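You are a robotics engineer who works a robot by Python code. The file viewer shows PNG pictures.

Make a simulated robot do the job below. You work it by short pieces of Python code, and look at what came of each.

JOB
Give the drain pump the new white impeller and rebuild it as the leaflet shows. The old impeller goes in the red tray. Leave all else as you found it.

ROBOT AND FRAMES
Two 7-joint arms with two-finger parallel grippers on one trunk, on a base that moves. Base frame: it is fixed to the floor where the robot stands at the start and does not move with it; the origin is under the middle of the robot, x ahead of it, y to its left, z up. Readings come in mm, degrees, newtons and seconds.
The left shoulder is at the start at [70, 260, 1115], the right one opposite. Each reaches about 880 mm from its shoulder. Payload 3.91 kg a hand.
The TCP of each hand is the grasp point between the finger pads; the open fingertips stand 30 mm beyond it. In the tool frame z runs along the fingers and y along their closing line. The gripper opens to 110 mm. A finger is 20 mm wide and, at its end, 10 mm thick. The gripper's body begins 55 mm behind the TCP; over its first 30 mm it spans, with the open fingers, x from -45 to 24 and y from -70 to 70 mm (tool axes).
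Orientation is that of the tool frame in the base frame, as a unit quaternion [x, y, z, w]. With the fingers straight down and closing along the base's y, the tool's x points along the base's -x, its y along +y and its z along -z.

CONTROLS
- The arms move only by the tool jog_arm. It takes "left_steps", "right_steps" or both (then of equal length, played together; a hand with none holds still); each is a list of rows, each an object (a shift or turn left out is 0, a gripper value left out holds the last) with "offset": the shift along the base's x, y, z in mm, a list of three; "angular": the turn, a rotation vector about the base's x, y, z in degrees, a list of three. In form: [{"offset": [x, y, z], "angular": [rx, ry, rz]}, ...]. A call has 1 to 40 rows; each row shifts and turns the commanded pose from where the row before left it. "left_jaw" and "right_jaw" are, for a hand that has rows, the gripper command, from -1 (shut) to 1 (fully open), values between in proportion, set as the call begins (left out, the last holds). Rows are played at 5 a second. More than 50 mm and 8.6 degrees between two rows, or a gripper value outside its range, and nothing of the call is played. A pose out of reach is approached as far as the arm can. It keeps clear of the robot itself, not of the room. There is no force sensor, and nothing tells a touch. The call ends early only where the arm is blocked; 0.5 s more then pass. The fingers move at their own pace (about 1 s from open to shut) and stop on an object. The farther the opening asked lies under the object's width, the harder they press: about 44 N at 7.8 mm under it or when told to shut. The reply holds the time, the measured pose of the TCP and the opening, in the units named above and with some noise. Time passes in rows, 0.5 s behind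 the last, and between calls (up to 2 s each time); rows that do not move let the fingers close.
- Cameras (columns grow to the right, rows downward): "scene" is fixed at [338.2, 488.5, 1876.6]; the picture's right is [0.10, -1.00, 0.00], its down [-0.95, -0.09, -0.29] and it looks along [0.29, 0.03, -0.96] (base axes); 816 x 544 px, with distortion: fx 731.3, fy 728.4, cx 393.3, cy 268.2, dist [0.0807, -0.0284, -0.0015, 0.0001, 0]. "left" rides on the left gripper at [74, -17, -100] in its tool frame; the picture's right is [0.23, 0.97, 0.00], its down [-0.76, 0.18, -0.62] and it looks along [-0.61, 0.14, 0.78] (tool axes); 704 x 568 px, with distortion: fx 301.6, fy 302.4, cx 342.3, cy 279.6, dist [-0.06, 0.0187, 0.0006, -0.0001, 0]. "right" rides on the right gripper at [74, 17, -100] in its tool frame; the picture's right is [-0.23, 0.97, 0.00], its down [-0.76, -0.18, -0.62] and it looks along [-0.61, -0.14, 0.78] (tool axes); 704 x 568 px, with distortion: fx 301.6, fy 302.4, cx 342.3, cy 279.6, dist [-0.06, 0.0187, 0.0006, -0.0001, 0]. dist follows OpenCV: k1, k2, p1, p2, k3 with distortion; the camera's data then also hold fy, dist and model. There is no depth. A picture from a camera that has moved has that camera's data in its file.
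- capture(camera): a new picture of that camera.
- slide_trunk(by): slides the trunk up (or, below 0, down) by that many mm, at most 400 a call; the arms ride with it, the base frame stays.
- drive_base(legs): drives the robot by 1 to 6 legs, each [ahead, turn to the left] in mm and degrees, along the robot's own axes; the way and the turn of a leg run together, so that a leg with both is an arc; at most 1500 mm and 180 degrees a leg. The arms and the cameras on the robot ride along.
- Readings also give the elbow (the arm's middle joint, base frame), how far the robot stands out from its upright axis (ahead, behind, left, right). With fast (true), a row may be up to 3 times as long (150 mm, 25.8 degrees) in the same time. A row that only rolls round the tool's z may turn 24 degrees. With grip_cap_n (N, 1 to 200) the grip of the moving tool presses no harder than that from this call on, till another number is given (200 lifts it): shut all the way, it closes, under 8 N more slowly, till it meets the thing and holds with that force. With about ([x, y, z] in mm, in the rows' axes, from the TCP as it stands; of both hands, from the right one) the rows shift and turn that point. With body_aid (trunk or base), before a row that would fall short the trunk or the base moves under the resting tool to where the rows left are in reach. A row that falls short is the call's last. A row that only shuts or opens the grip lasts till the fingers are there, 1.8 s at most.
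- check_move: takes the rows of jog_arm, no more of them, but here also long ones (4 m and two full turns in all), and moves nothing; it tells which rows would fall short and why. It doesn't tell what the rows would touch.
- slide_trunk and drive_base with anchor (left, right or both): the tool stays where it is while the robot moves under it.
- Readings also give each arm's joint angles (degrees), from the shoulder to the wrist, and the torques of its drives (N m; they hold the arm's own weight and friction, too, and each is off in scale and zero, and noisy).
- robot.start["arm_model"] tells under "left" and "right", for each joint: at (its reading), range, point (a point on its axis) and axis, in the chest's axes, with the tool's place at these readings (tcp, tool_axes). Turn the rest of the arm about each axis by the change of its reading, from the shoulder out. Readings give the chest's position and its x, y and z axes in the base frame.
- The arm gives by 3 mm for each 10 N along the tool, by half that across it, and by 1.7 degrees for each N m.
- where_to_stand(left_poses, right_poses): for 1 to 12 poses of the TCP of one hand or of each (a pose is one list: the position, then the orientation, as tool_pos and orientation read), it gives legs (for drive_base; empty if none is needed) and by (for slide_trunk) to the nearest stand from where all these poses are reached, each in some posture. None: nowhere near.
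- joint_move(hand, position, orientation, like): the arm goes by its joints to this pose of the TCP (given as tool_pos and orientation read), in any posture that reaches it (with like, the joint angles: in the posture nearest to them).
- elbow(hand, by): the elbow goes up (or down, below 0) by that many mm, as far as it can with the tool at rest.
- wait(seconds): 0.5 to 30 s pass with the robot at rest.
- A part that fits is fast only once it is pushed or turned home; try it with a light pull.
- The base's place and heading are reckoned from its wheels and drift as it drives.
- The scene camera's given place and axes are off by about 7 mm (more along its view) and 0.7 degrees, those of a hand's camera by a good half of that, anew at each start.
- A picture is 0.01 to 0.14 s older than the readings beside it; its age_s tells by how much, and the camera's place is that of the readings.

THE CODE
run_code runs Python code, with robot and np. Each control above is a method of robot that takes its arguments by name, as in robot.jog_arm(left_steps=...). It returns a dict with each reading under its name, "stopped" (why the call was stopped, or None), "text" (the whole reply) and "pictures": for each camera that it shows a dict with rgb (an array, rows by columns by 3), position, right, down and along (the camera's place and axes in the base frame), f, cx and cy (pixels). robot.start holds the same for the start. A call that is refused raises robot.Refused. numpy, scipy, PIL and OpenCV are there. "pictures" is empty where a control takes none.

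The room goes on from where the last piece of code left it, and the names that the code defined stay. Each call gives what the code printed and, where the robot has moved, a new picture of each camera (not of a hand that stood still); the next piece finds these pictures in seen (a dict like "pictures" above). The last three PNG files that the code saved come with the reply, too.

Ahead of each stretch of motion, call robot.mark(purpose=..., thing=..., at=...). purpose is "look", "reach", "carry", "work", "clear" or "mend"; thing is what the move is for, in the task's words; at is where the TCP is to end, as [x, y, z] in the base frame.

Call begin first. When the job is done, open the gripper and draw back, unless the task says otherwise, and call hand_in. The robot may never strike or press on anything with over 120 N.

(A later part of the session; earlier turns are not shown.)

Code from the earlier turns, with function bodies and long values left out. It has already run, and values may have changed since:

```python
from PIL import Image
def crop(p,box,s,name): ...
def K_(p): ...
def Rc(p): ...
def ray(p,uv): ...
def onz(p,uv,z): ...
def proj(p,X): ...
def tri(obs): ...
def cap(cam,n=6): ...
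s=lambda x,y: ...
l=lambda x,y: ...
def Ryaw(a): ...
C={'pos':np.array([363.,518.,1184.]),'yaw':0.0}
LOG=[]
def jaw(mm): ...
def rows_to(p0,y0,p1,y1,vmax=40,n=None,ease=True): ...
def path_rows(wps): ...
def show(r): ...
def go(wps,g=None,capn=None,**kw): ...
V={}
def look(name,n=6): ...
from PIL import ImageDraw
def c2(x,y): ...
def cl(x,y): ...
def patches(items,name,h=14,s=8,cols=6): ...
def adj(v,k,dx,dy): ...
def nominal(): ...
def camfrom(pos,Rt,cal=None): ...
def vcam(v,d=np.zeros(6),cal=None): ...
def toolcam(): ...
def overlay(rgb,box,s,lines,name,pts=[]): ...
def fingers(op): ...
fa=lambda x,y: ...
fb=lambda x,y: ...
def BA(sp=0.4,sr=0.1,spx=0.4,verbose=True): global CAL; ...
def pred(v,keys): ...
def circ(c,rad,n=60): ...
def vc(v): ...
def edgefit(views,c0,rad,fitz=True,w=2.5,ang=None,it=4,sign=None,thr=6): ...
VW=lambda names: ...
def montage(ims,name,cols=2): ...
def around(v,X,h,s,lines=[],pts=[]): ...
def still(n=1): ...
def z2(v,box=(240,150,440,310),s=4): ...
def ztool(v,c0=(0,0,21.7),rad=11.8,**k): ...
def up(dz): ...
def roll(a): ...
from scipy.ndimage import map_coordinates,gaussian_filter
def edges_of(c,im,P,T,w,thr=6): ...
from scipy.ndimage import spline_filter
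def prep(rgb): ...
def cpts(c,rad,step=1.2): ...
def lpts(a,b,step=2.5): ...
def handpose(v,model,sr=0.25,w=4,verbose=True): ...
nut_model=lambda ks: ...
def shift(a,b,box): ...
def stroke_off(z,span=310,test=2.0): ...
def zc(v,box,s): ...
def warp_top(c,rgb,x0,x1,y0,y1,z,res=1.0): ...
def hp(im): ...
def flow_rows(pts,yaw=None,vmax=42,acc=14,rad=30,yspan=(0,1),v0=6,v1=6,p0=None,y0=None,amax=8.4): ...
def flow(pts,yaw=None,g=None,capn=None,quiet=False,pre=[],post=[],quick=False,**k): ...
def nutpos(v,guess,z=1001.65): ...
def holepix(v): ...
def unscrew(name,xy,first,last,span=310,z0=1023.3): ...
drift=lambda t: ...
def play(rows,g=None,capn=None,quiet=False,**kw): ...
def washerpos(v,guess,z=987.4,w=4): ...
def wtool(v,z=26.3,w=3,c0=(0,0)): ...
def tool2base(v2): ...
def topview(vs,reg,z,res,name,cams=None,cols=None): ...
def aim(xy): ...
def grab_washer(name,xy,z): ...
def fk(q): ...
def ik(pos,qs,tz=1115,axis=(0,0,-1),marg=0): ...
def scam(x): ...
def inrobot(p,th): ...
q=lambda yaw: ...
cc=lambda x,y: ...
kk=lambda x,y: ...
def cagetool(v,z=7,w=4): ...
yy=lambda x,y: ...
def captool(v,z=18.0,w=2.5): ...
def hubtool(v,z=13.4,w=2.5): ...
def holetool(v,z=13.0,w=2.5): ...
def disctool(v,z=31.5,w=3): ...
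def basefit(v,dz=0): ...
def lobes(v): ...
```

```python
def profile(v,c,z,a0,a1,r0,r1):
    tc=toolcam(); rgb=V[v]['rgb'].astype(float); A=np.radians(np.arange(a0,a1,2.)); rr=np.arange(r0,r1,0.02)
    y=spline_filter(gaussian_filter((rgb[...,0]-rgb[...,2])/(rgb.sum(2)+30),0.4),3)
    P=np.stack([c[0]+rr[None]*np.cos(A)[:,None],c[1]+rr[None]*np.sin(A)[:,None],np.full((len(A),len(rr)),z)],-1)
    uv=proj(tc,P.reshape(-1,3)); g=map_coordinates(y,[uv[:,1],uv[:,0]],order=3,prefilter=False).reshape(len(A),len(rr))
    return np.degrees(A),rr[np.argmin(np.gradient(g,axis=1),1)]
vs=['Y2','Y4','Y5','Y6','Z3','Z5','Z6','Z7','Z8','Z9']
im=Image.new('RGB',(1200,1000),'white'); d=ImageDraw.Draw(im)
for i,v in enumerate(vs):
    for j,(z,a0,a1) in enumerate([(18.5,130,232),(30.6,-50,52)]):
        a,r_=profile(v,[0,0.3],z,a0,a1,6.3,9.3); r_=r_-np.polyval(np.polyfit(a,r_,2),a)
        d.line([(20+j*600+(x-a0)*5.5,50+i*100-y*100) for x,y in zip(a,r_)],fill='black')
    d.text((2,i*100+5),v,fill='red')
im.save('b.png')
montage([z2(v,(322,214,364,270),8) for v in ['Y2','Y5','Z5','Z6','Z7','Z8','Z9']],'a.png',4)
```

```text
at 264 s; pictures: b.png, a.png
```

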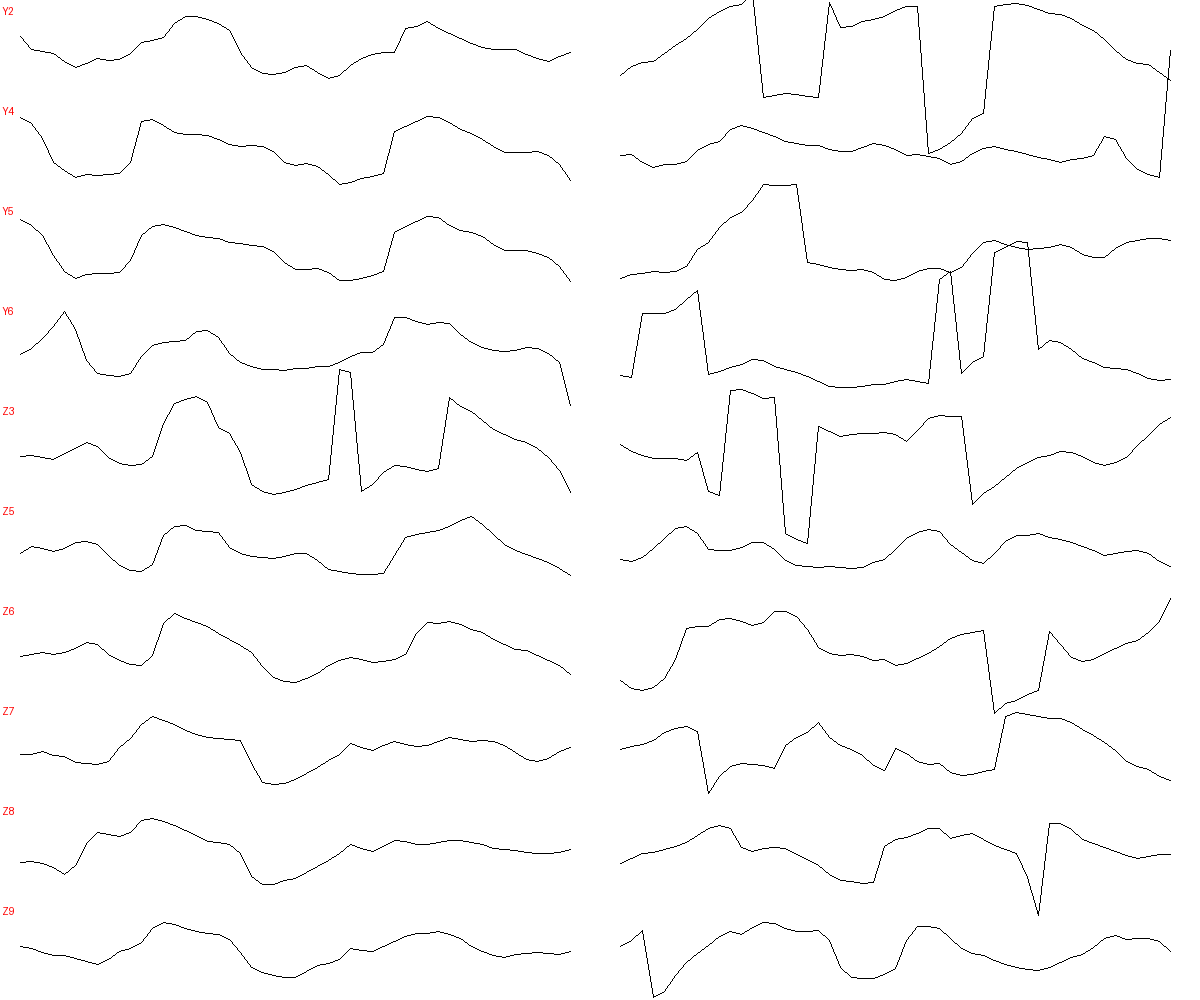

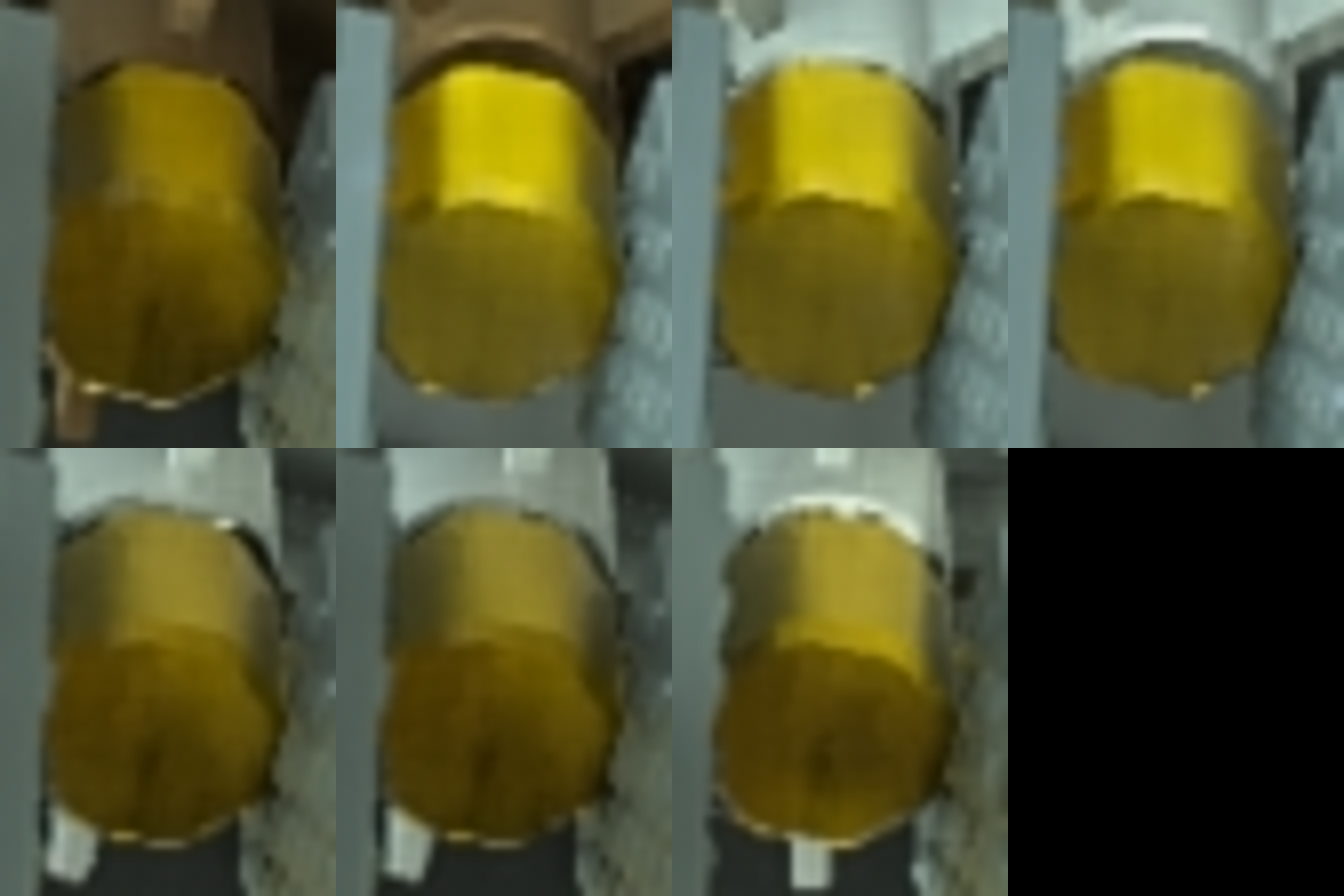

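```python
play(up(-2.0)+roll(-20))
look('Z10',10); print(basefit('Z10')[0],captool('Z10')[0])
play(roll(-20))
look('Z11',10); print(basefit('Z11')[0],captool('Z11')[0])
vs=['Z6','Z8','Z9','Z10','Z11']
im=Image.new('RGB',(600,500),'white'); d=ImageDraw.Draw(im)
for i,v in enumerate(vs):
    a,r_=profile(v,[0,0.3],18.5,130,232,6.3,9.3); r_=r_-np.polyval(np.polyfit(a,r_,2),a)
    d.line([(20+(x-130)*5.5,50+i*100-y*100) for x,y in zip(a,r_)],fill='black'); d.text((2,i*100+5),v,fill='red')
im.save('b.png')
montage([z2(v,(312,204,374,280),7) for v in ['Z9','Z10','Z11']],'a.png',3)
```

```text
t 264.9 cmd [460.3 470.3 991. ] -198.5 err [-0.9  0.   3.1] [ 0.21 -0.15  0.08] open 14.9 stopped None
   j [-3.0, 129.5, -12.3, 116.2, -57.5, 28.0, -64.4] tq [8.88, 15.17, 3.23, -1.21, 0.39, 0.7, -0.05] chest [-0.4, 0.1, 1113.5]
[-0.38  0.51 62.83] [ 0.12 -0.02 18.    7.7 ]
t 265.6 cmd [460.3 470.3 991. ] -218.5 err [-0.6 -0.3  2.9] [ 0.5  -0.3  -0.04] open 14.9 stopped None
   j [-3.5, 130.6, -13.2, 116.4, -55.7, 28.0, -83.9] tq [7.42, 15.61, 3.68, -1.18, 0.37, 0.76, -0.1] chest [-0.4, 0.1, 1113.5]
[-0.46  0.7  62.4 ] [-0.31  0.16 18.    7.8 ]
at 266 s; pictures: scene, left, b.png, a.png
```

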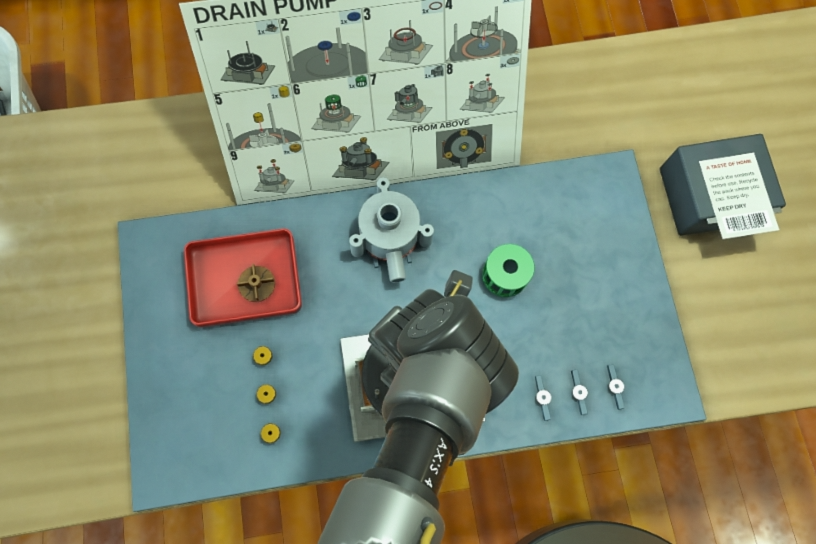

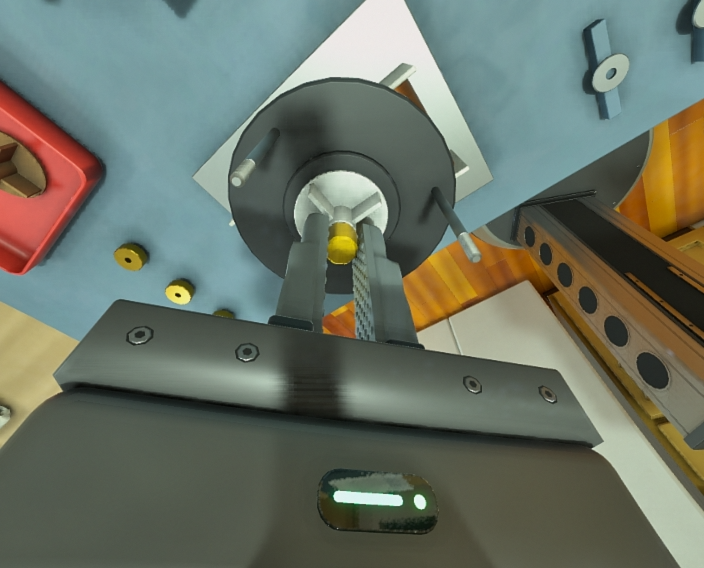

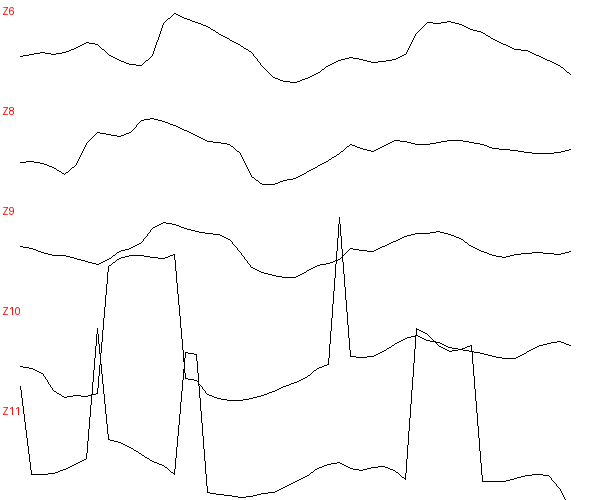

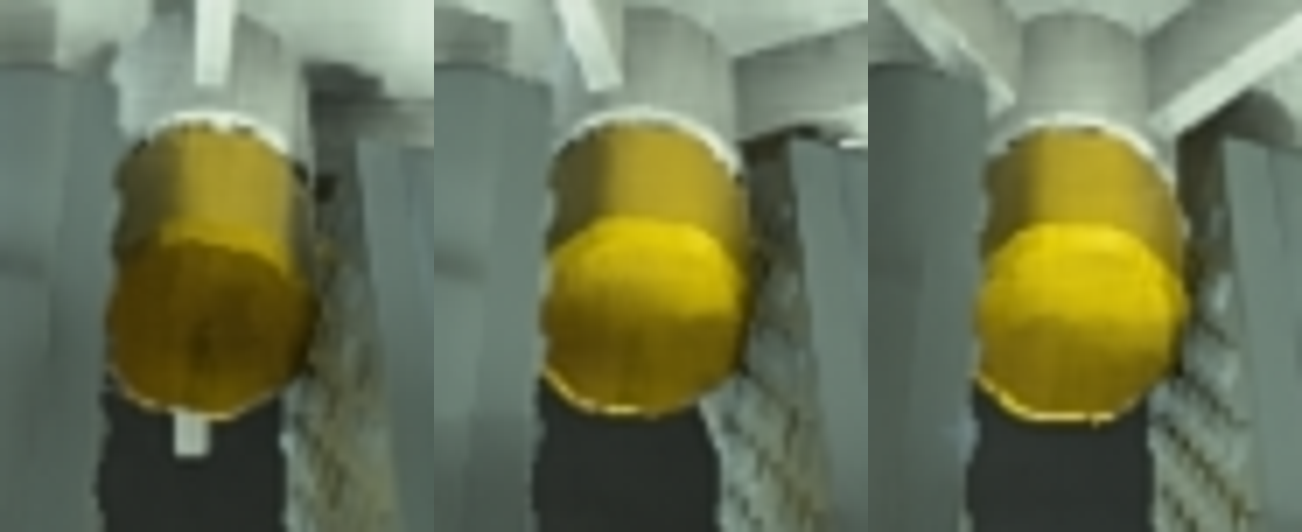

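```python
play(up(3.0)+up(2.8))
look('Z12',8); print(basefit('Z12')[0],captool('Z12')[0])
montage([z2(v,(302,194,384,280),8) for v in ['Z11','Z12']],'a.png')
```

```text
t 266.3 cmd [460.3 470.3 996.8] -218.5 err [-0.5 -0.2 -2.9] [ 0.4   0.1  -0.04] open 15.0 stopped None
   j [-3.4, 130.8, -13.2, 116.4, -55.8, 28.4, -84.0] tq [13.69, 20.88, 5.3, -3.31, -0.13, 0.37, 0.03] chest [0.9, 1.1, 1113.9]
[-0.38  0.43 62.58] [-0.33  0.15 18.    7.77]
at 266 s; pictures: scene, a.png
```

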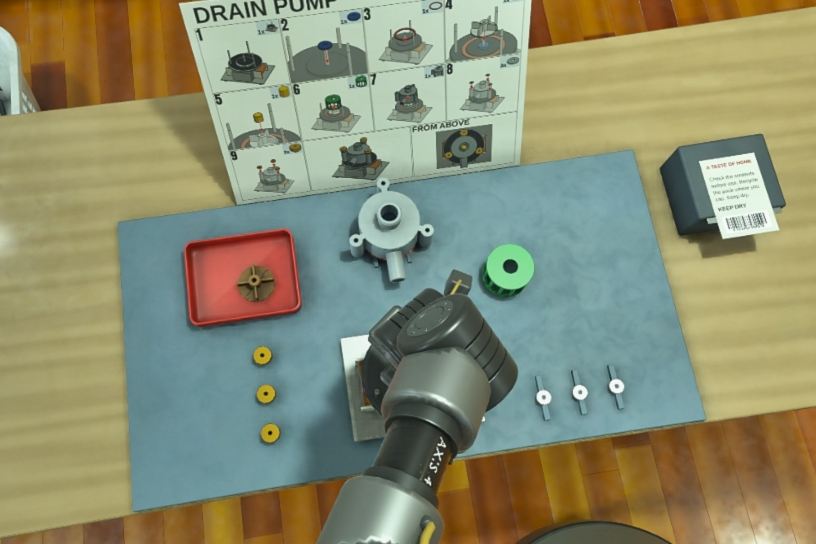

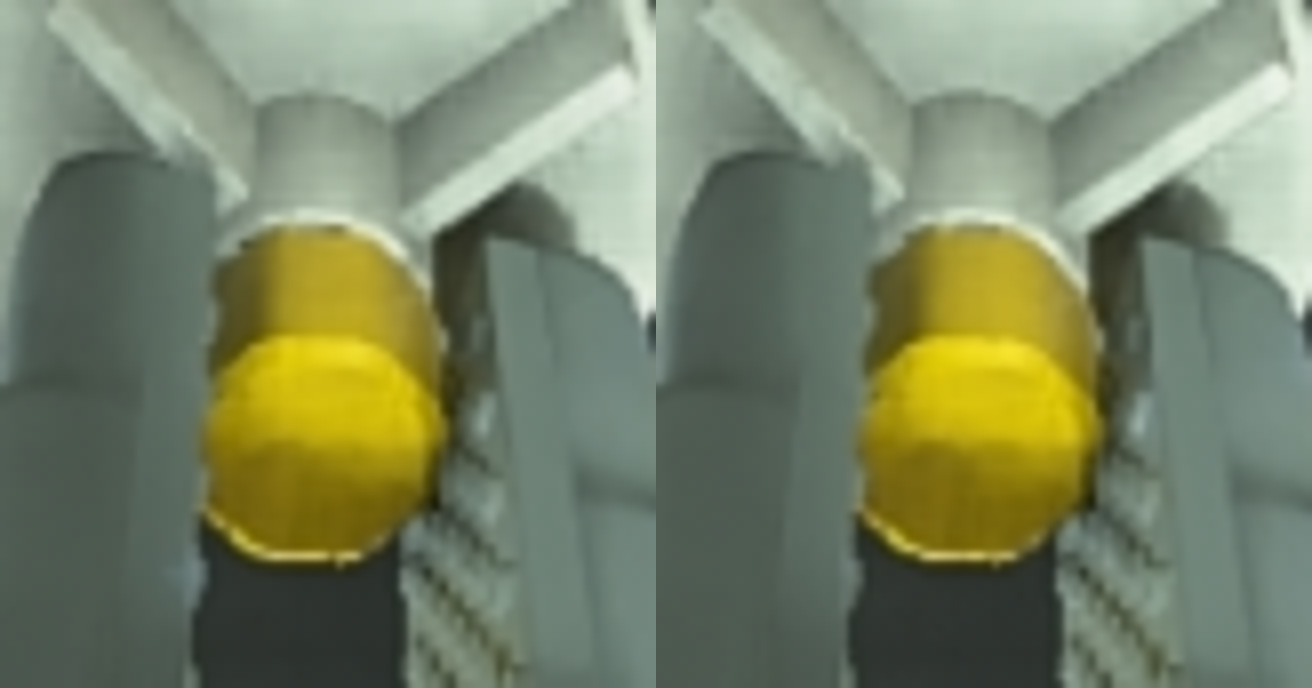

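```python
print(C)
from PIL import Image
look('Z13'); s=cap('scene',4)
Image.fromarray(V['Z13']['rgb']).save('a.png'); Image.fromarray(s['rgb']).resize((1632,1088),Image.LANCZOS).save('b.png')
```

```text
{'pos': array([460.3, 470.3, 996.8]), 'yaw': -218.49999999999986}
at 266 s; pictures: a.png, b.png
```

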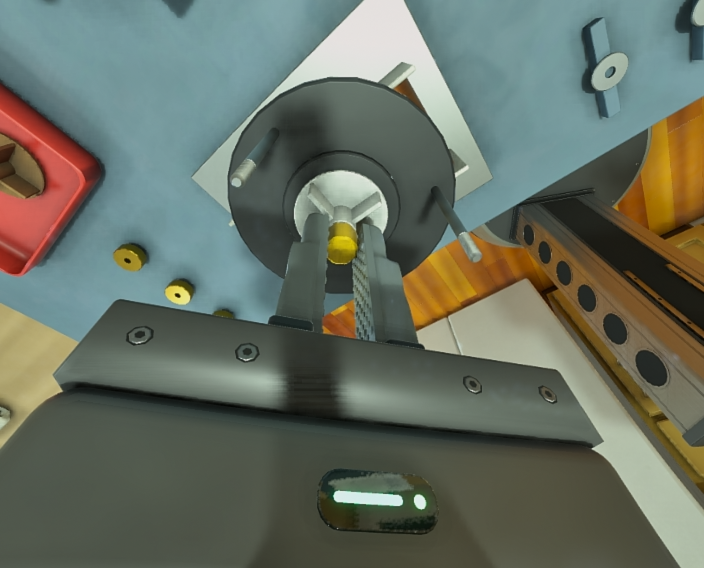

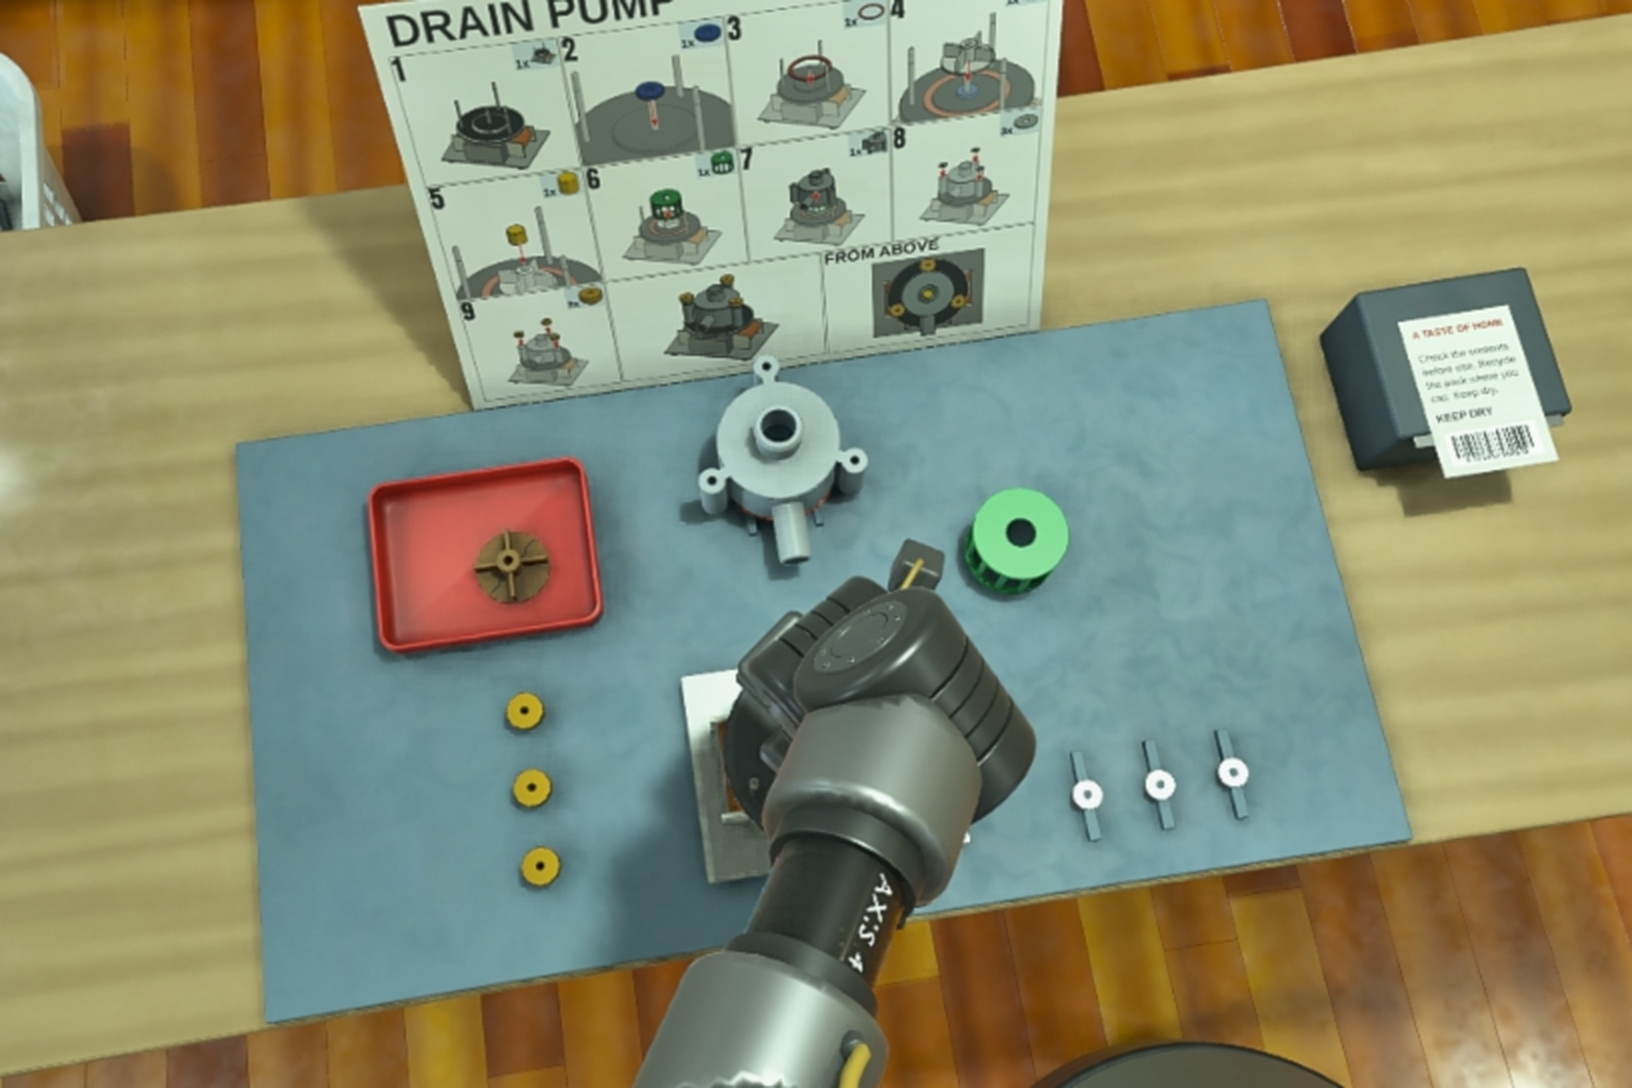

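```python
robot.mark(purpose='work',thing='yellow cap',at=[460.3,470.3,992])
play(up(-3)+up(-2.5)+still(1),quiet=True)
look('Z14'); print(basefit('Z14')[0], LOG[-1][2]['left_tool_pos'])
robot.mark(purpose='clear',thing='yellow cap',at=[460.3,470.3,1045])
play(up(2.2),g=30,quiet=True)
print(LOG[-1][2]['left_opening'])
flow([[460.3,470.3,1045]],vmax=25,v1=12)
look('Z15')
montage([z2('Z15',(220,100,460,300),4),z2('Z14',(220,100,460,300),4)],'a.png')
rows=flow_rows([[465,466,1075],[600,364,1050],[620.5,348.5,965]],yaw=-166.5,rad=40)
print(robot.check_move(left_steps=rows)['text'][:400])
```

```text
[-0.31  0.63 62.51] [459.7, 470.0, 993.9]
30.2
t 269.5 cmd [ 460.3  470.3 1045. ] -218.5 err [0.9 0.3 2.1] [ 0.22 -0.08  0.07] open 30.2 stopped None
   j [-0.1, 134.6, -11.6, 113.2, -59.4, 35.9, -87.0] tq [10.97, 18.9, 4.55, -3.55, -0.01, -0.11, 0.01] chest [0.2, 1.8, 1114.6]
every row is in reach
at 269 s; pictures: scene, left, a.png
```

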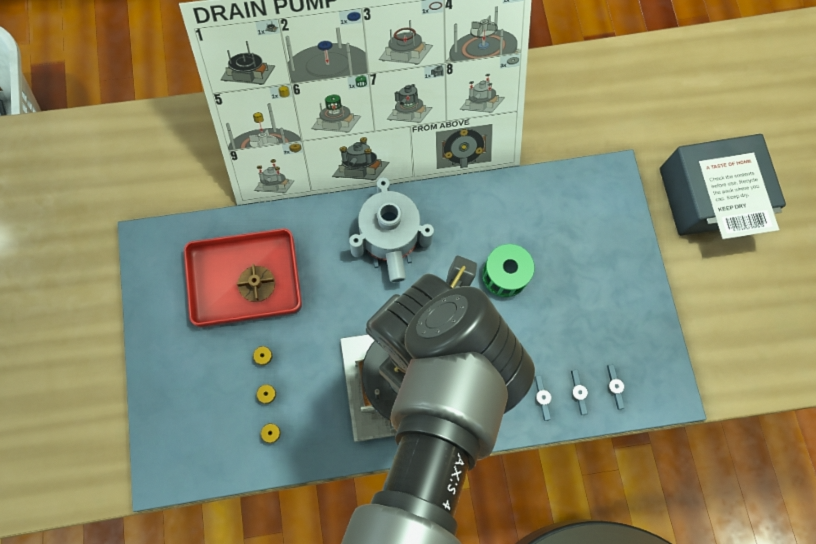

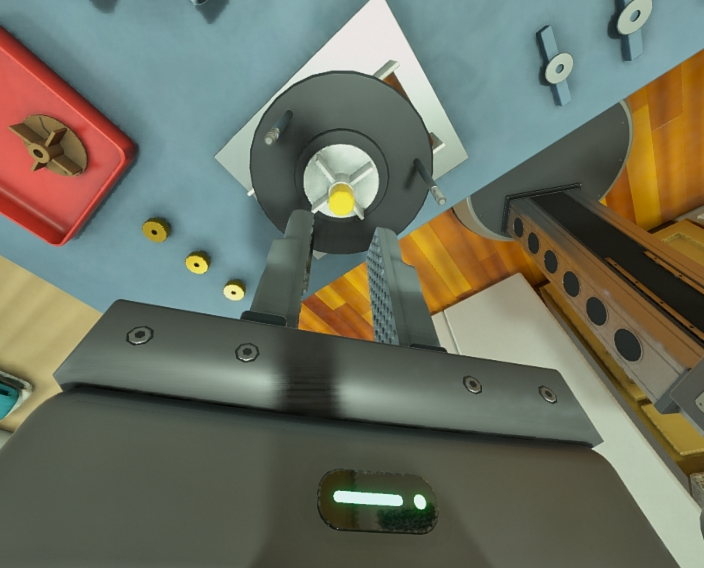

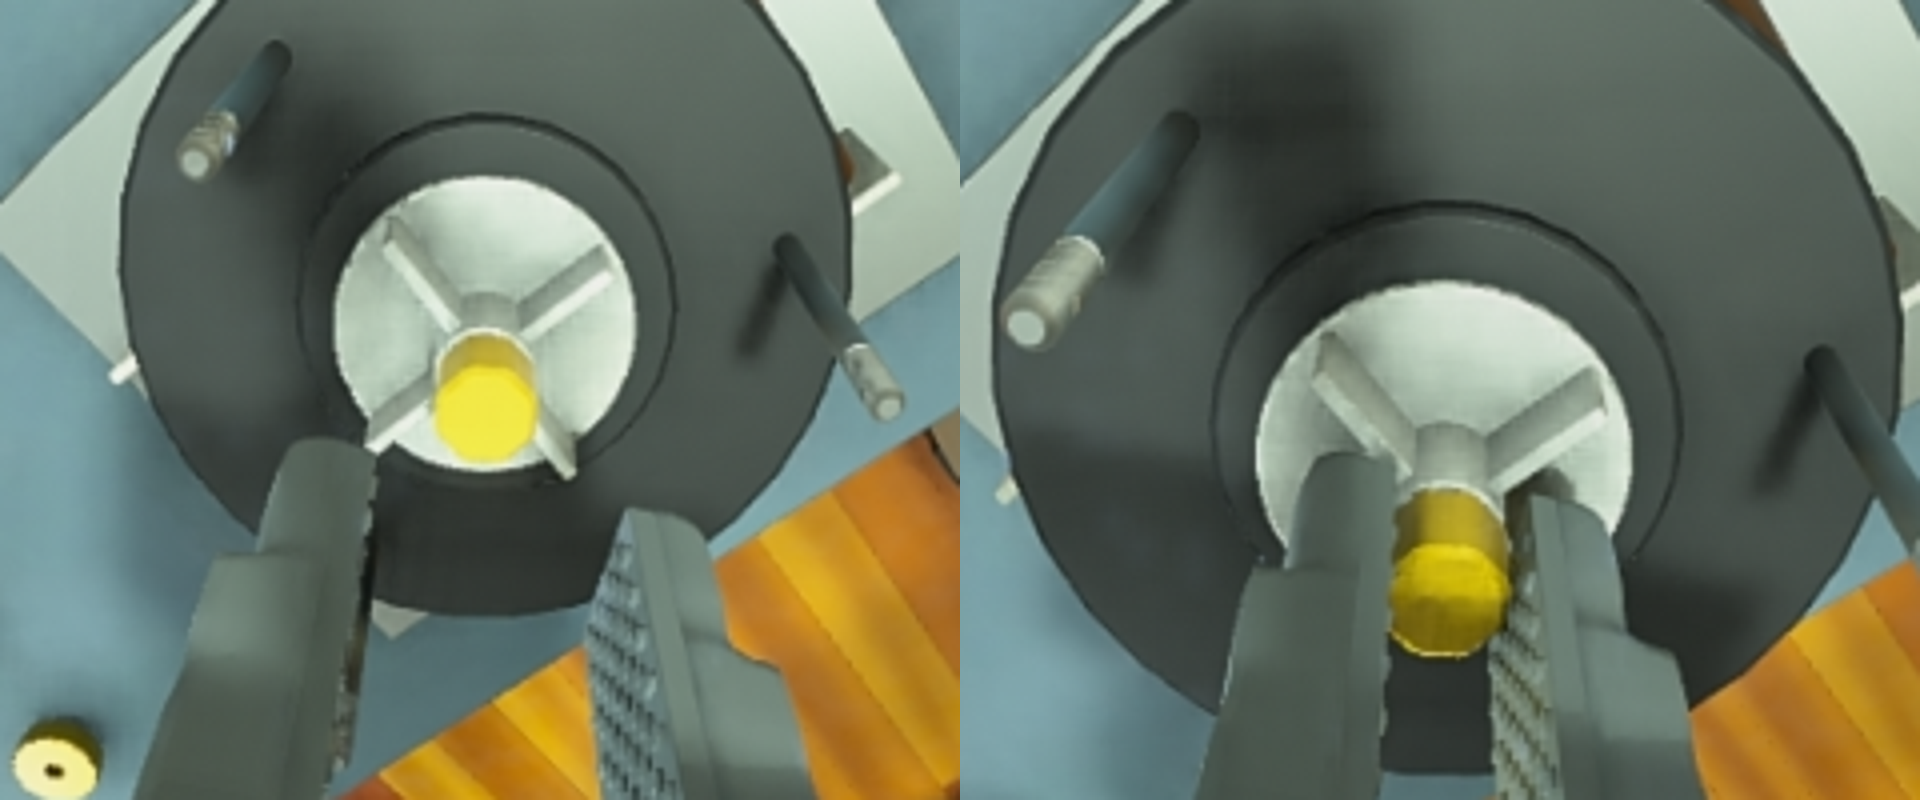

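```python
robot.mark(purpose='reach',thing='green cage',at=[620.8,348.3,919])
flow([[480,455,1056],[610,356,1040],[620.8,348.3,952]],yaw=-166.5,g=80,rad=45,v0=10)
look('K6'); print(cagetool('K6',z=41,w=5))
z2('K6',(220,80,460,300),4).save('a.png')
```

```text
t 271.8 cmd [620.8 348.3 952. ] -166.5 err [ 0.  -0.6  0.4] [0.29 0.5  0.17] open 80.4 stopped None
   j [-45.9, 137.4, 26.6, 91.2, -59.8, 30.4, -24.7] tq [25.57, 9.38, 4.64, -2.98, 0.01, -0.28, -0.07] chest [1.1, 0.4, 1116.0]
(array([-0.24, -0.88, 40.07, 32.  ]), array([-3.79, -0.4 , 46.84, 10.3 ]))
at 272 s; pictures: scene, left, a.png
```

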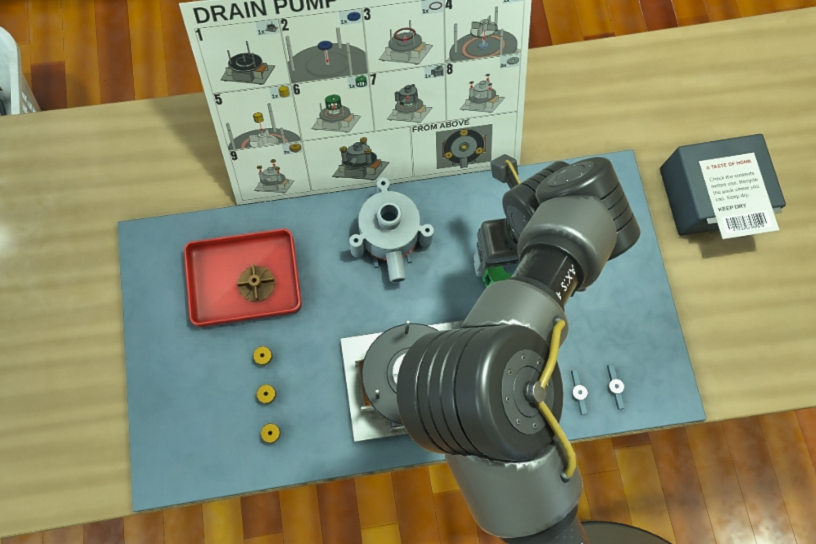

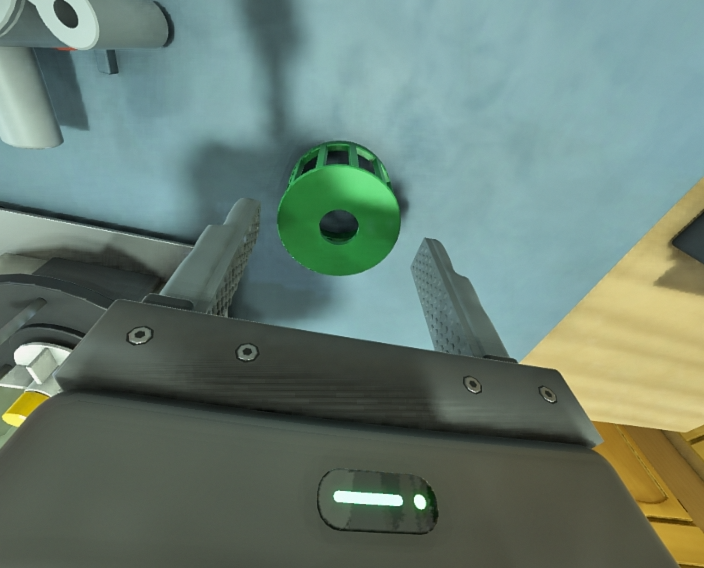

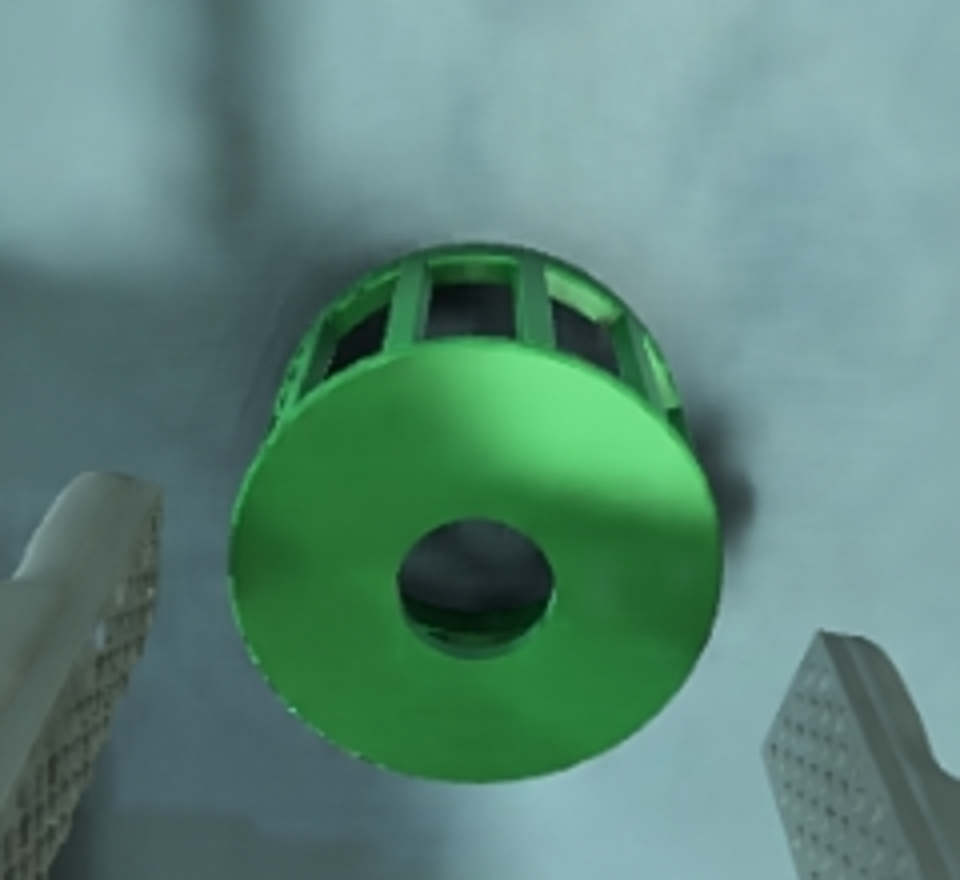

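```python
d=tool2base([-0.24,-0.88-0.3]); print(d)
flow([[C['pos'][0]+d[0],C['pos'][1]+d[1],920]],vmax=16,v1=4)
look('K7'); e=cagetool('K7',z=8); print(e)
for k in ['K1','K2','K3','K4']: print(k,V[k]['cmd'],cagetool(k,z=8)[0])
assert np.abs(e[0][:2]-[0,0.3]).max()<2
play(still(1),g=0,capn=25)
look('K8'); print(cagetool('K8',z=8))
montage([z2('K8',(200,100,480,340),3),z2('K2',(200,100,480,340),3)],'a.png')
```

```text
[-0.51  1.09  0.  ]
t 272.8 cmd [620.3 349.4 920. ] -166.5 err [ 0.7  0.7 -1.7] [0.29 0.5  0.05] open 80.4 stopped None
   j [-49.5, 136.4, 26.7, 91.8, -56.8, 27.4, -23.5] tq [25.08, 9.98, 4.74, -2.77, 0.09, -0.27, 0.03] chest [1.2, 0.5, 1116.0]
(array([-0.11, -0.15,  7.41, 32.  ]), array([-7.7 ,  1.56, 18.89, 10.3 ]))
K1 (array([460.4, 470.4, 990. ]), -166.49999999999991) [-0.35 -0.1   8.16 32.  ]
K2 (array([460.4, 470.4, 990. ]), -166.49999999999991) [ 0.13  0.33  8.25 32.  ]
K3 (array([ 460.4,  470.4, 1004. ]), -166.49999999999991) [ 0.16  0.34  8.25 32.  ]
K4 (array([620., 350., 923.]), -166.49999999999991) [ 0.77  0.15  7.7  32.  ]
t 274.1 cmd [620.3 349.4 920. ] -166.5 err [ 0.4  0.9 -1.4] [0.17 0.48 0.05] open 64.4 stopped None
   j [-49.4, 136.4, 26.6, 91.8, -56.8, 27.4, -23.6] tq [25.2, 9.42, 4.64, -3.06, 0.0, -0.18, -0.07] chest [1.1, 0.3, 1116.0]
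(array([ 0.46,  0.16,  7.6 , 32.  ]), array([-7.07,  1.8 , 19.  , 10.3 ]))
at 274 s; pictures: scene, left, a.png
```

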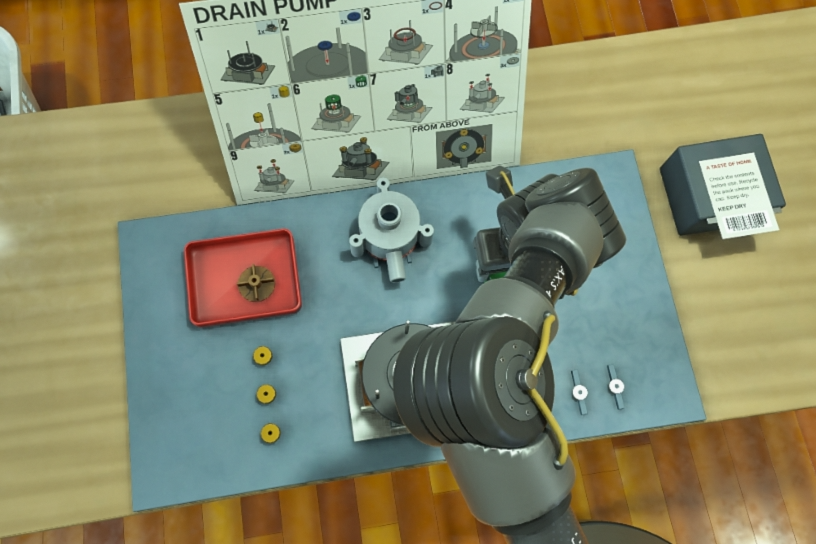

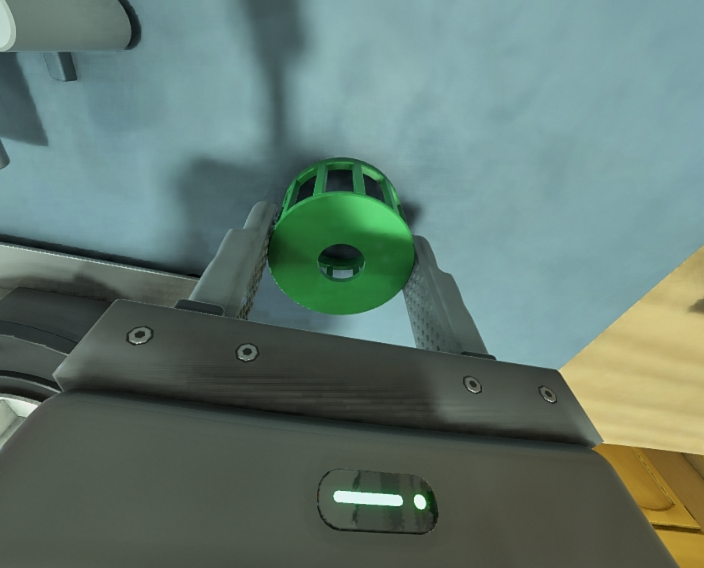

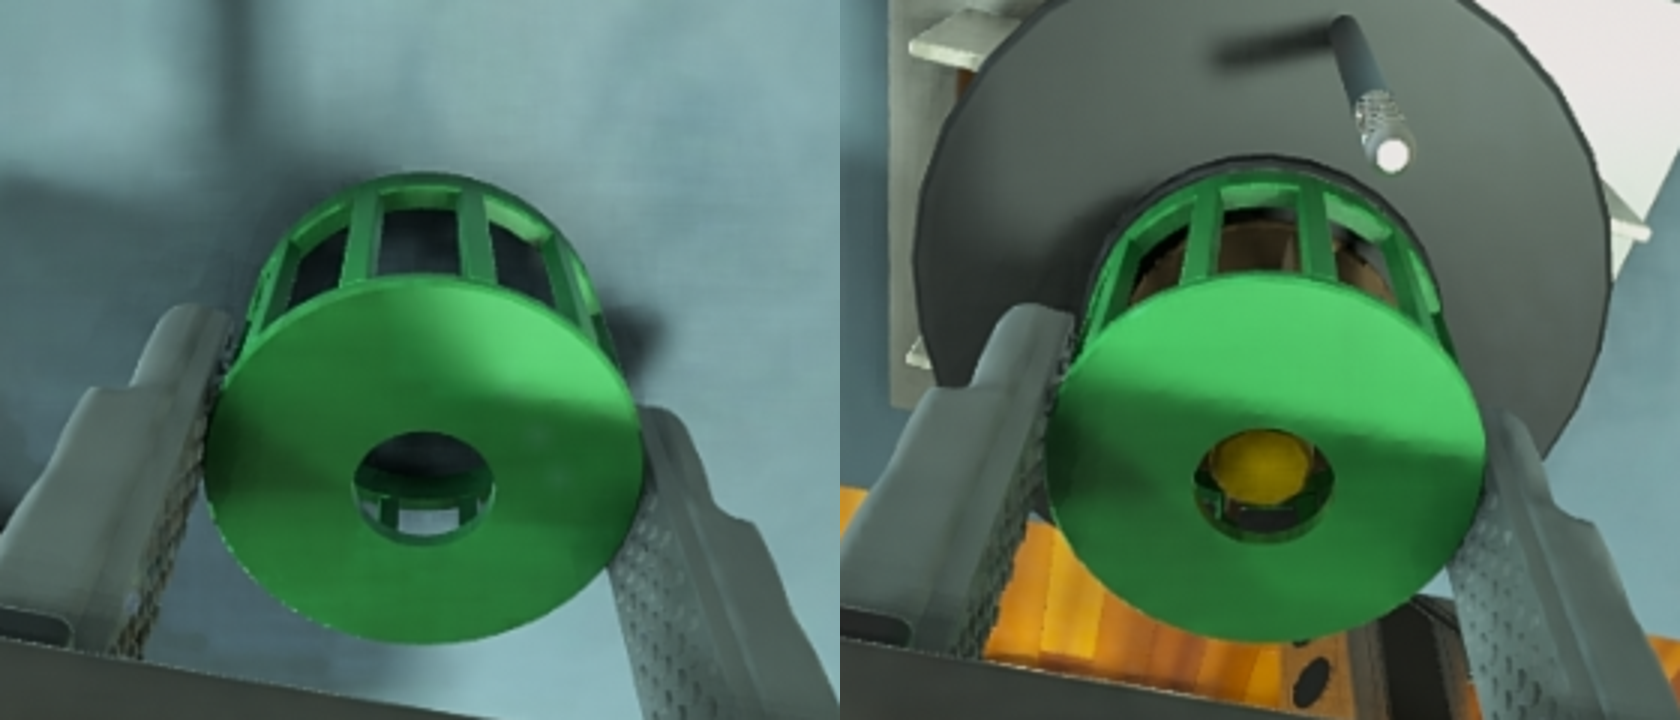

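```python
robot.mark(purpose='carry',thing='green cage',at=[460.5,470.5,989.5])
flow([[620.3,349.4,1010],[560,395,1088],[460.6,470.5,1088],[460.6,470.5,1026]],rad=[60,50,22],vmax=38,v1=4)
look('K9'); print(cagetool('K9',z=8)[0]); print(basefit('K9'))
print('ref',basefit('K2'),basefit('K3'))
montage([z2('K9',(200,60,480,340),3),z2('K3',(200,60,480,340),3)],'a.png')
```

```text
t 277.0 cmd [ 460.6  470.5 1026. ] -166.5 err [-0.6 -0.5  1. ] [0.17 0.48 0.05] open 64.4 stopped None
   j [-0.5, 125.7, -3.8, 113.5, -70.8, 30.9, -36.0] tq [11.32, 18.88, 4.99, -2.61, -0.1, -0.23, -0.07] chest [1.0, 0.5, 1116.1]
[-0.25  0.4   8.18 32.  ]
(array([ 1.19, -0.14, 94.22]), array([ 1.53, -0.25, 91.22, 33.45]), np.float64(0.18))
ref (array([-0.09, -0.03, 58.35]), array([ 0.59, -0.25, 55.35, 33.19]), np.float64(0.2)) (array([ 0.18, -0.26, 72.59]), array([ 0.92, -0.4 , 69.59, 33.08]), np.float64(0.2))
at 277 s; pictures: scene, left, a.png
```

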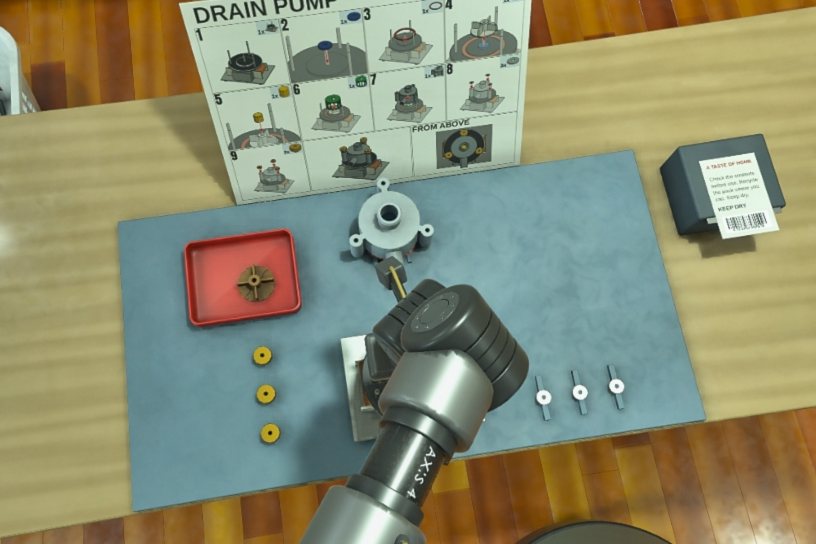

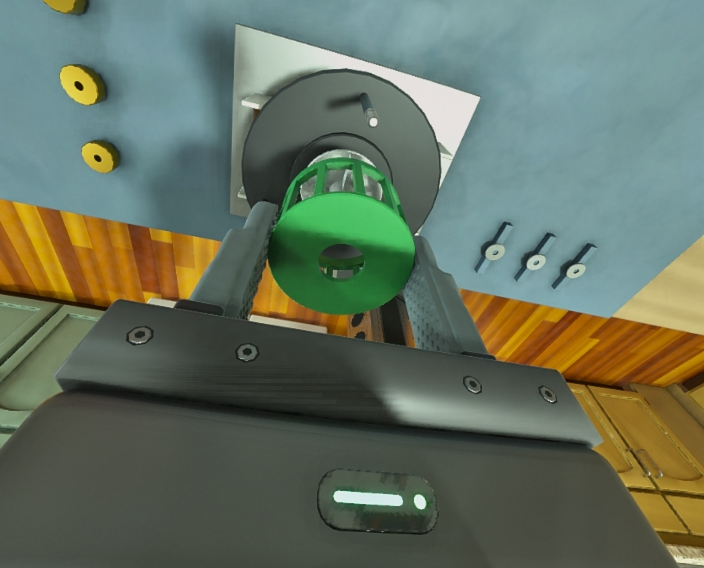

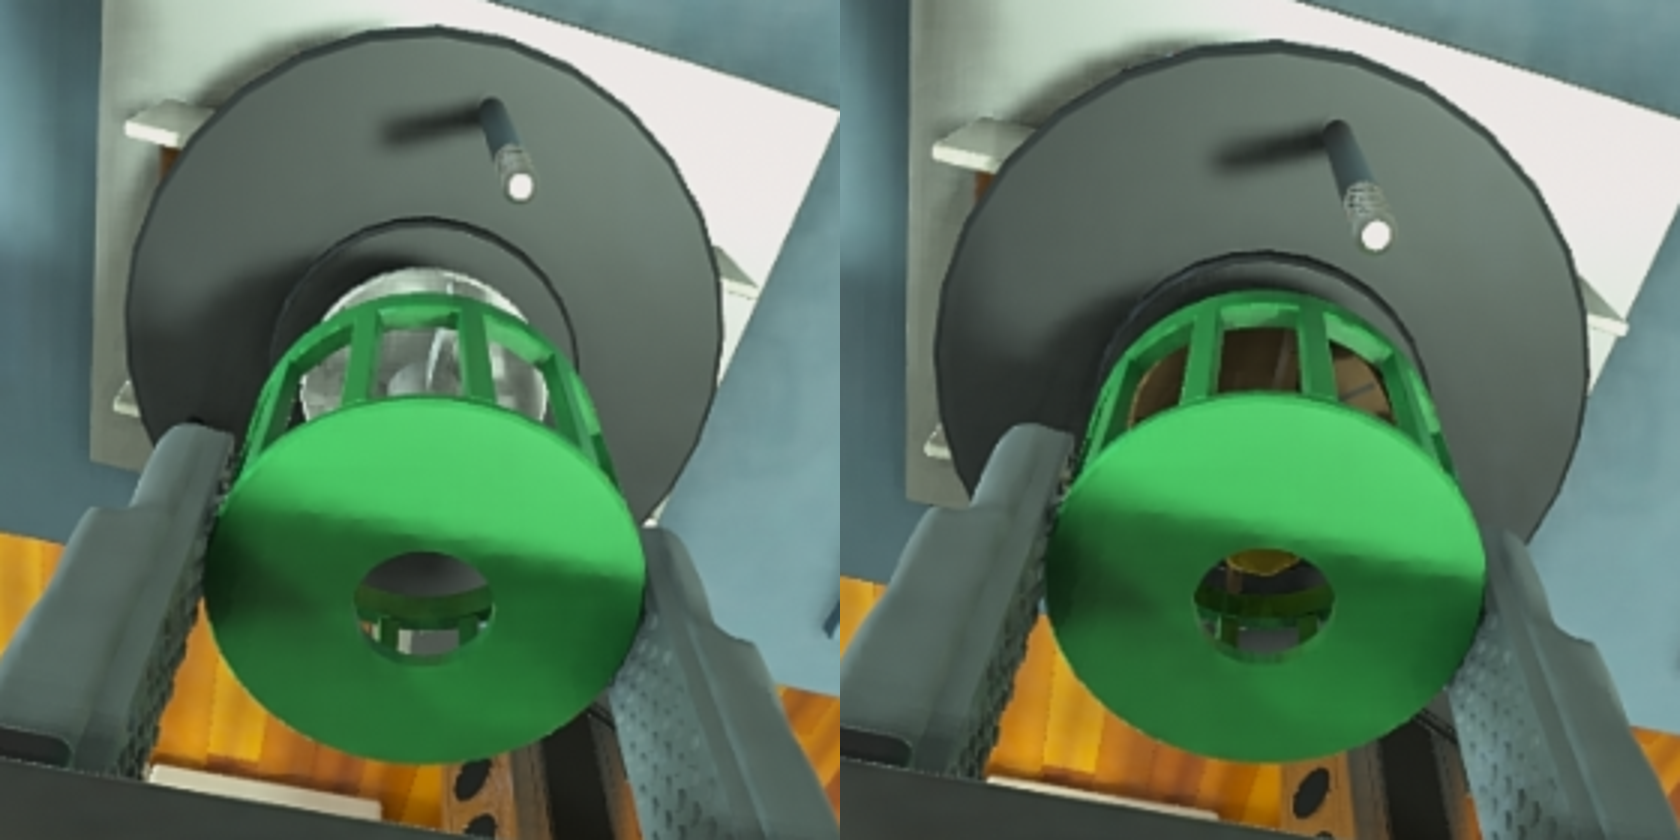

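```python
d=tool2base([0.8,-0.4]); p=C['pos']+d
flow([[p[0],p[1],1020],[p[0],p[1],998]],vmax=9,v0=4,v1=3,rad=3)
look('K10'); print(cagetool('K10',z=8)[0]); print(basefit('K10'))
montage([z2('K10',(200,60,480,340),3),z2('K2',(200,60,480,340),3)],'a.png')
```

```text
t 278.2 cmd [461.3 471.1 998. ] -166.5 err [-0.5 -0.4  0.1] [ 0.11  0.01 -0.06] open 64.4 stopped None
   j [-1.7, 122.9, -4.8, 115.0, -69.2, 26.6, -34.6] tq [11.64, 19.23, 5.33, -2.61, -0.01, -0.23, 0.03] chest [1.3, 0.8, 1116.1]
[-0.28  0.44  8.25 32.  ]
(array([-1.09,  0.54, 66.29]), array([-0.49,  0.31, 63.29, 33.26]), np.float64(0.17))
at 278 s; pictures: scene, left, a.png
```

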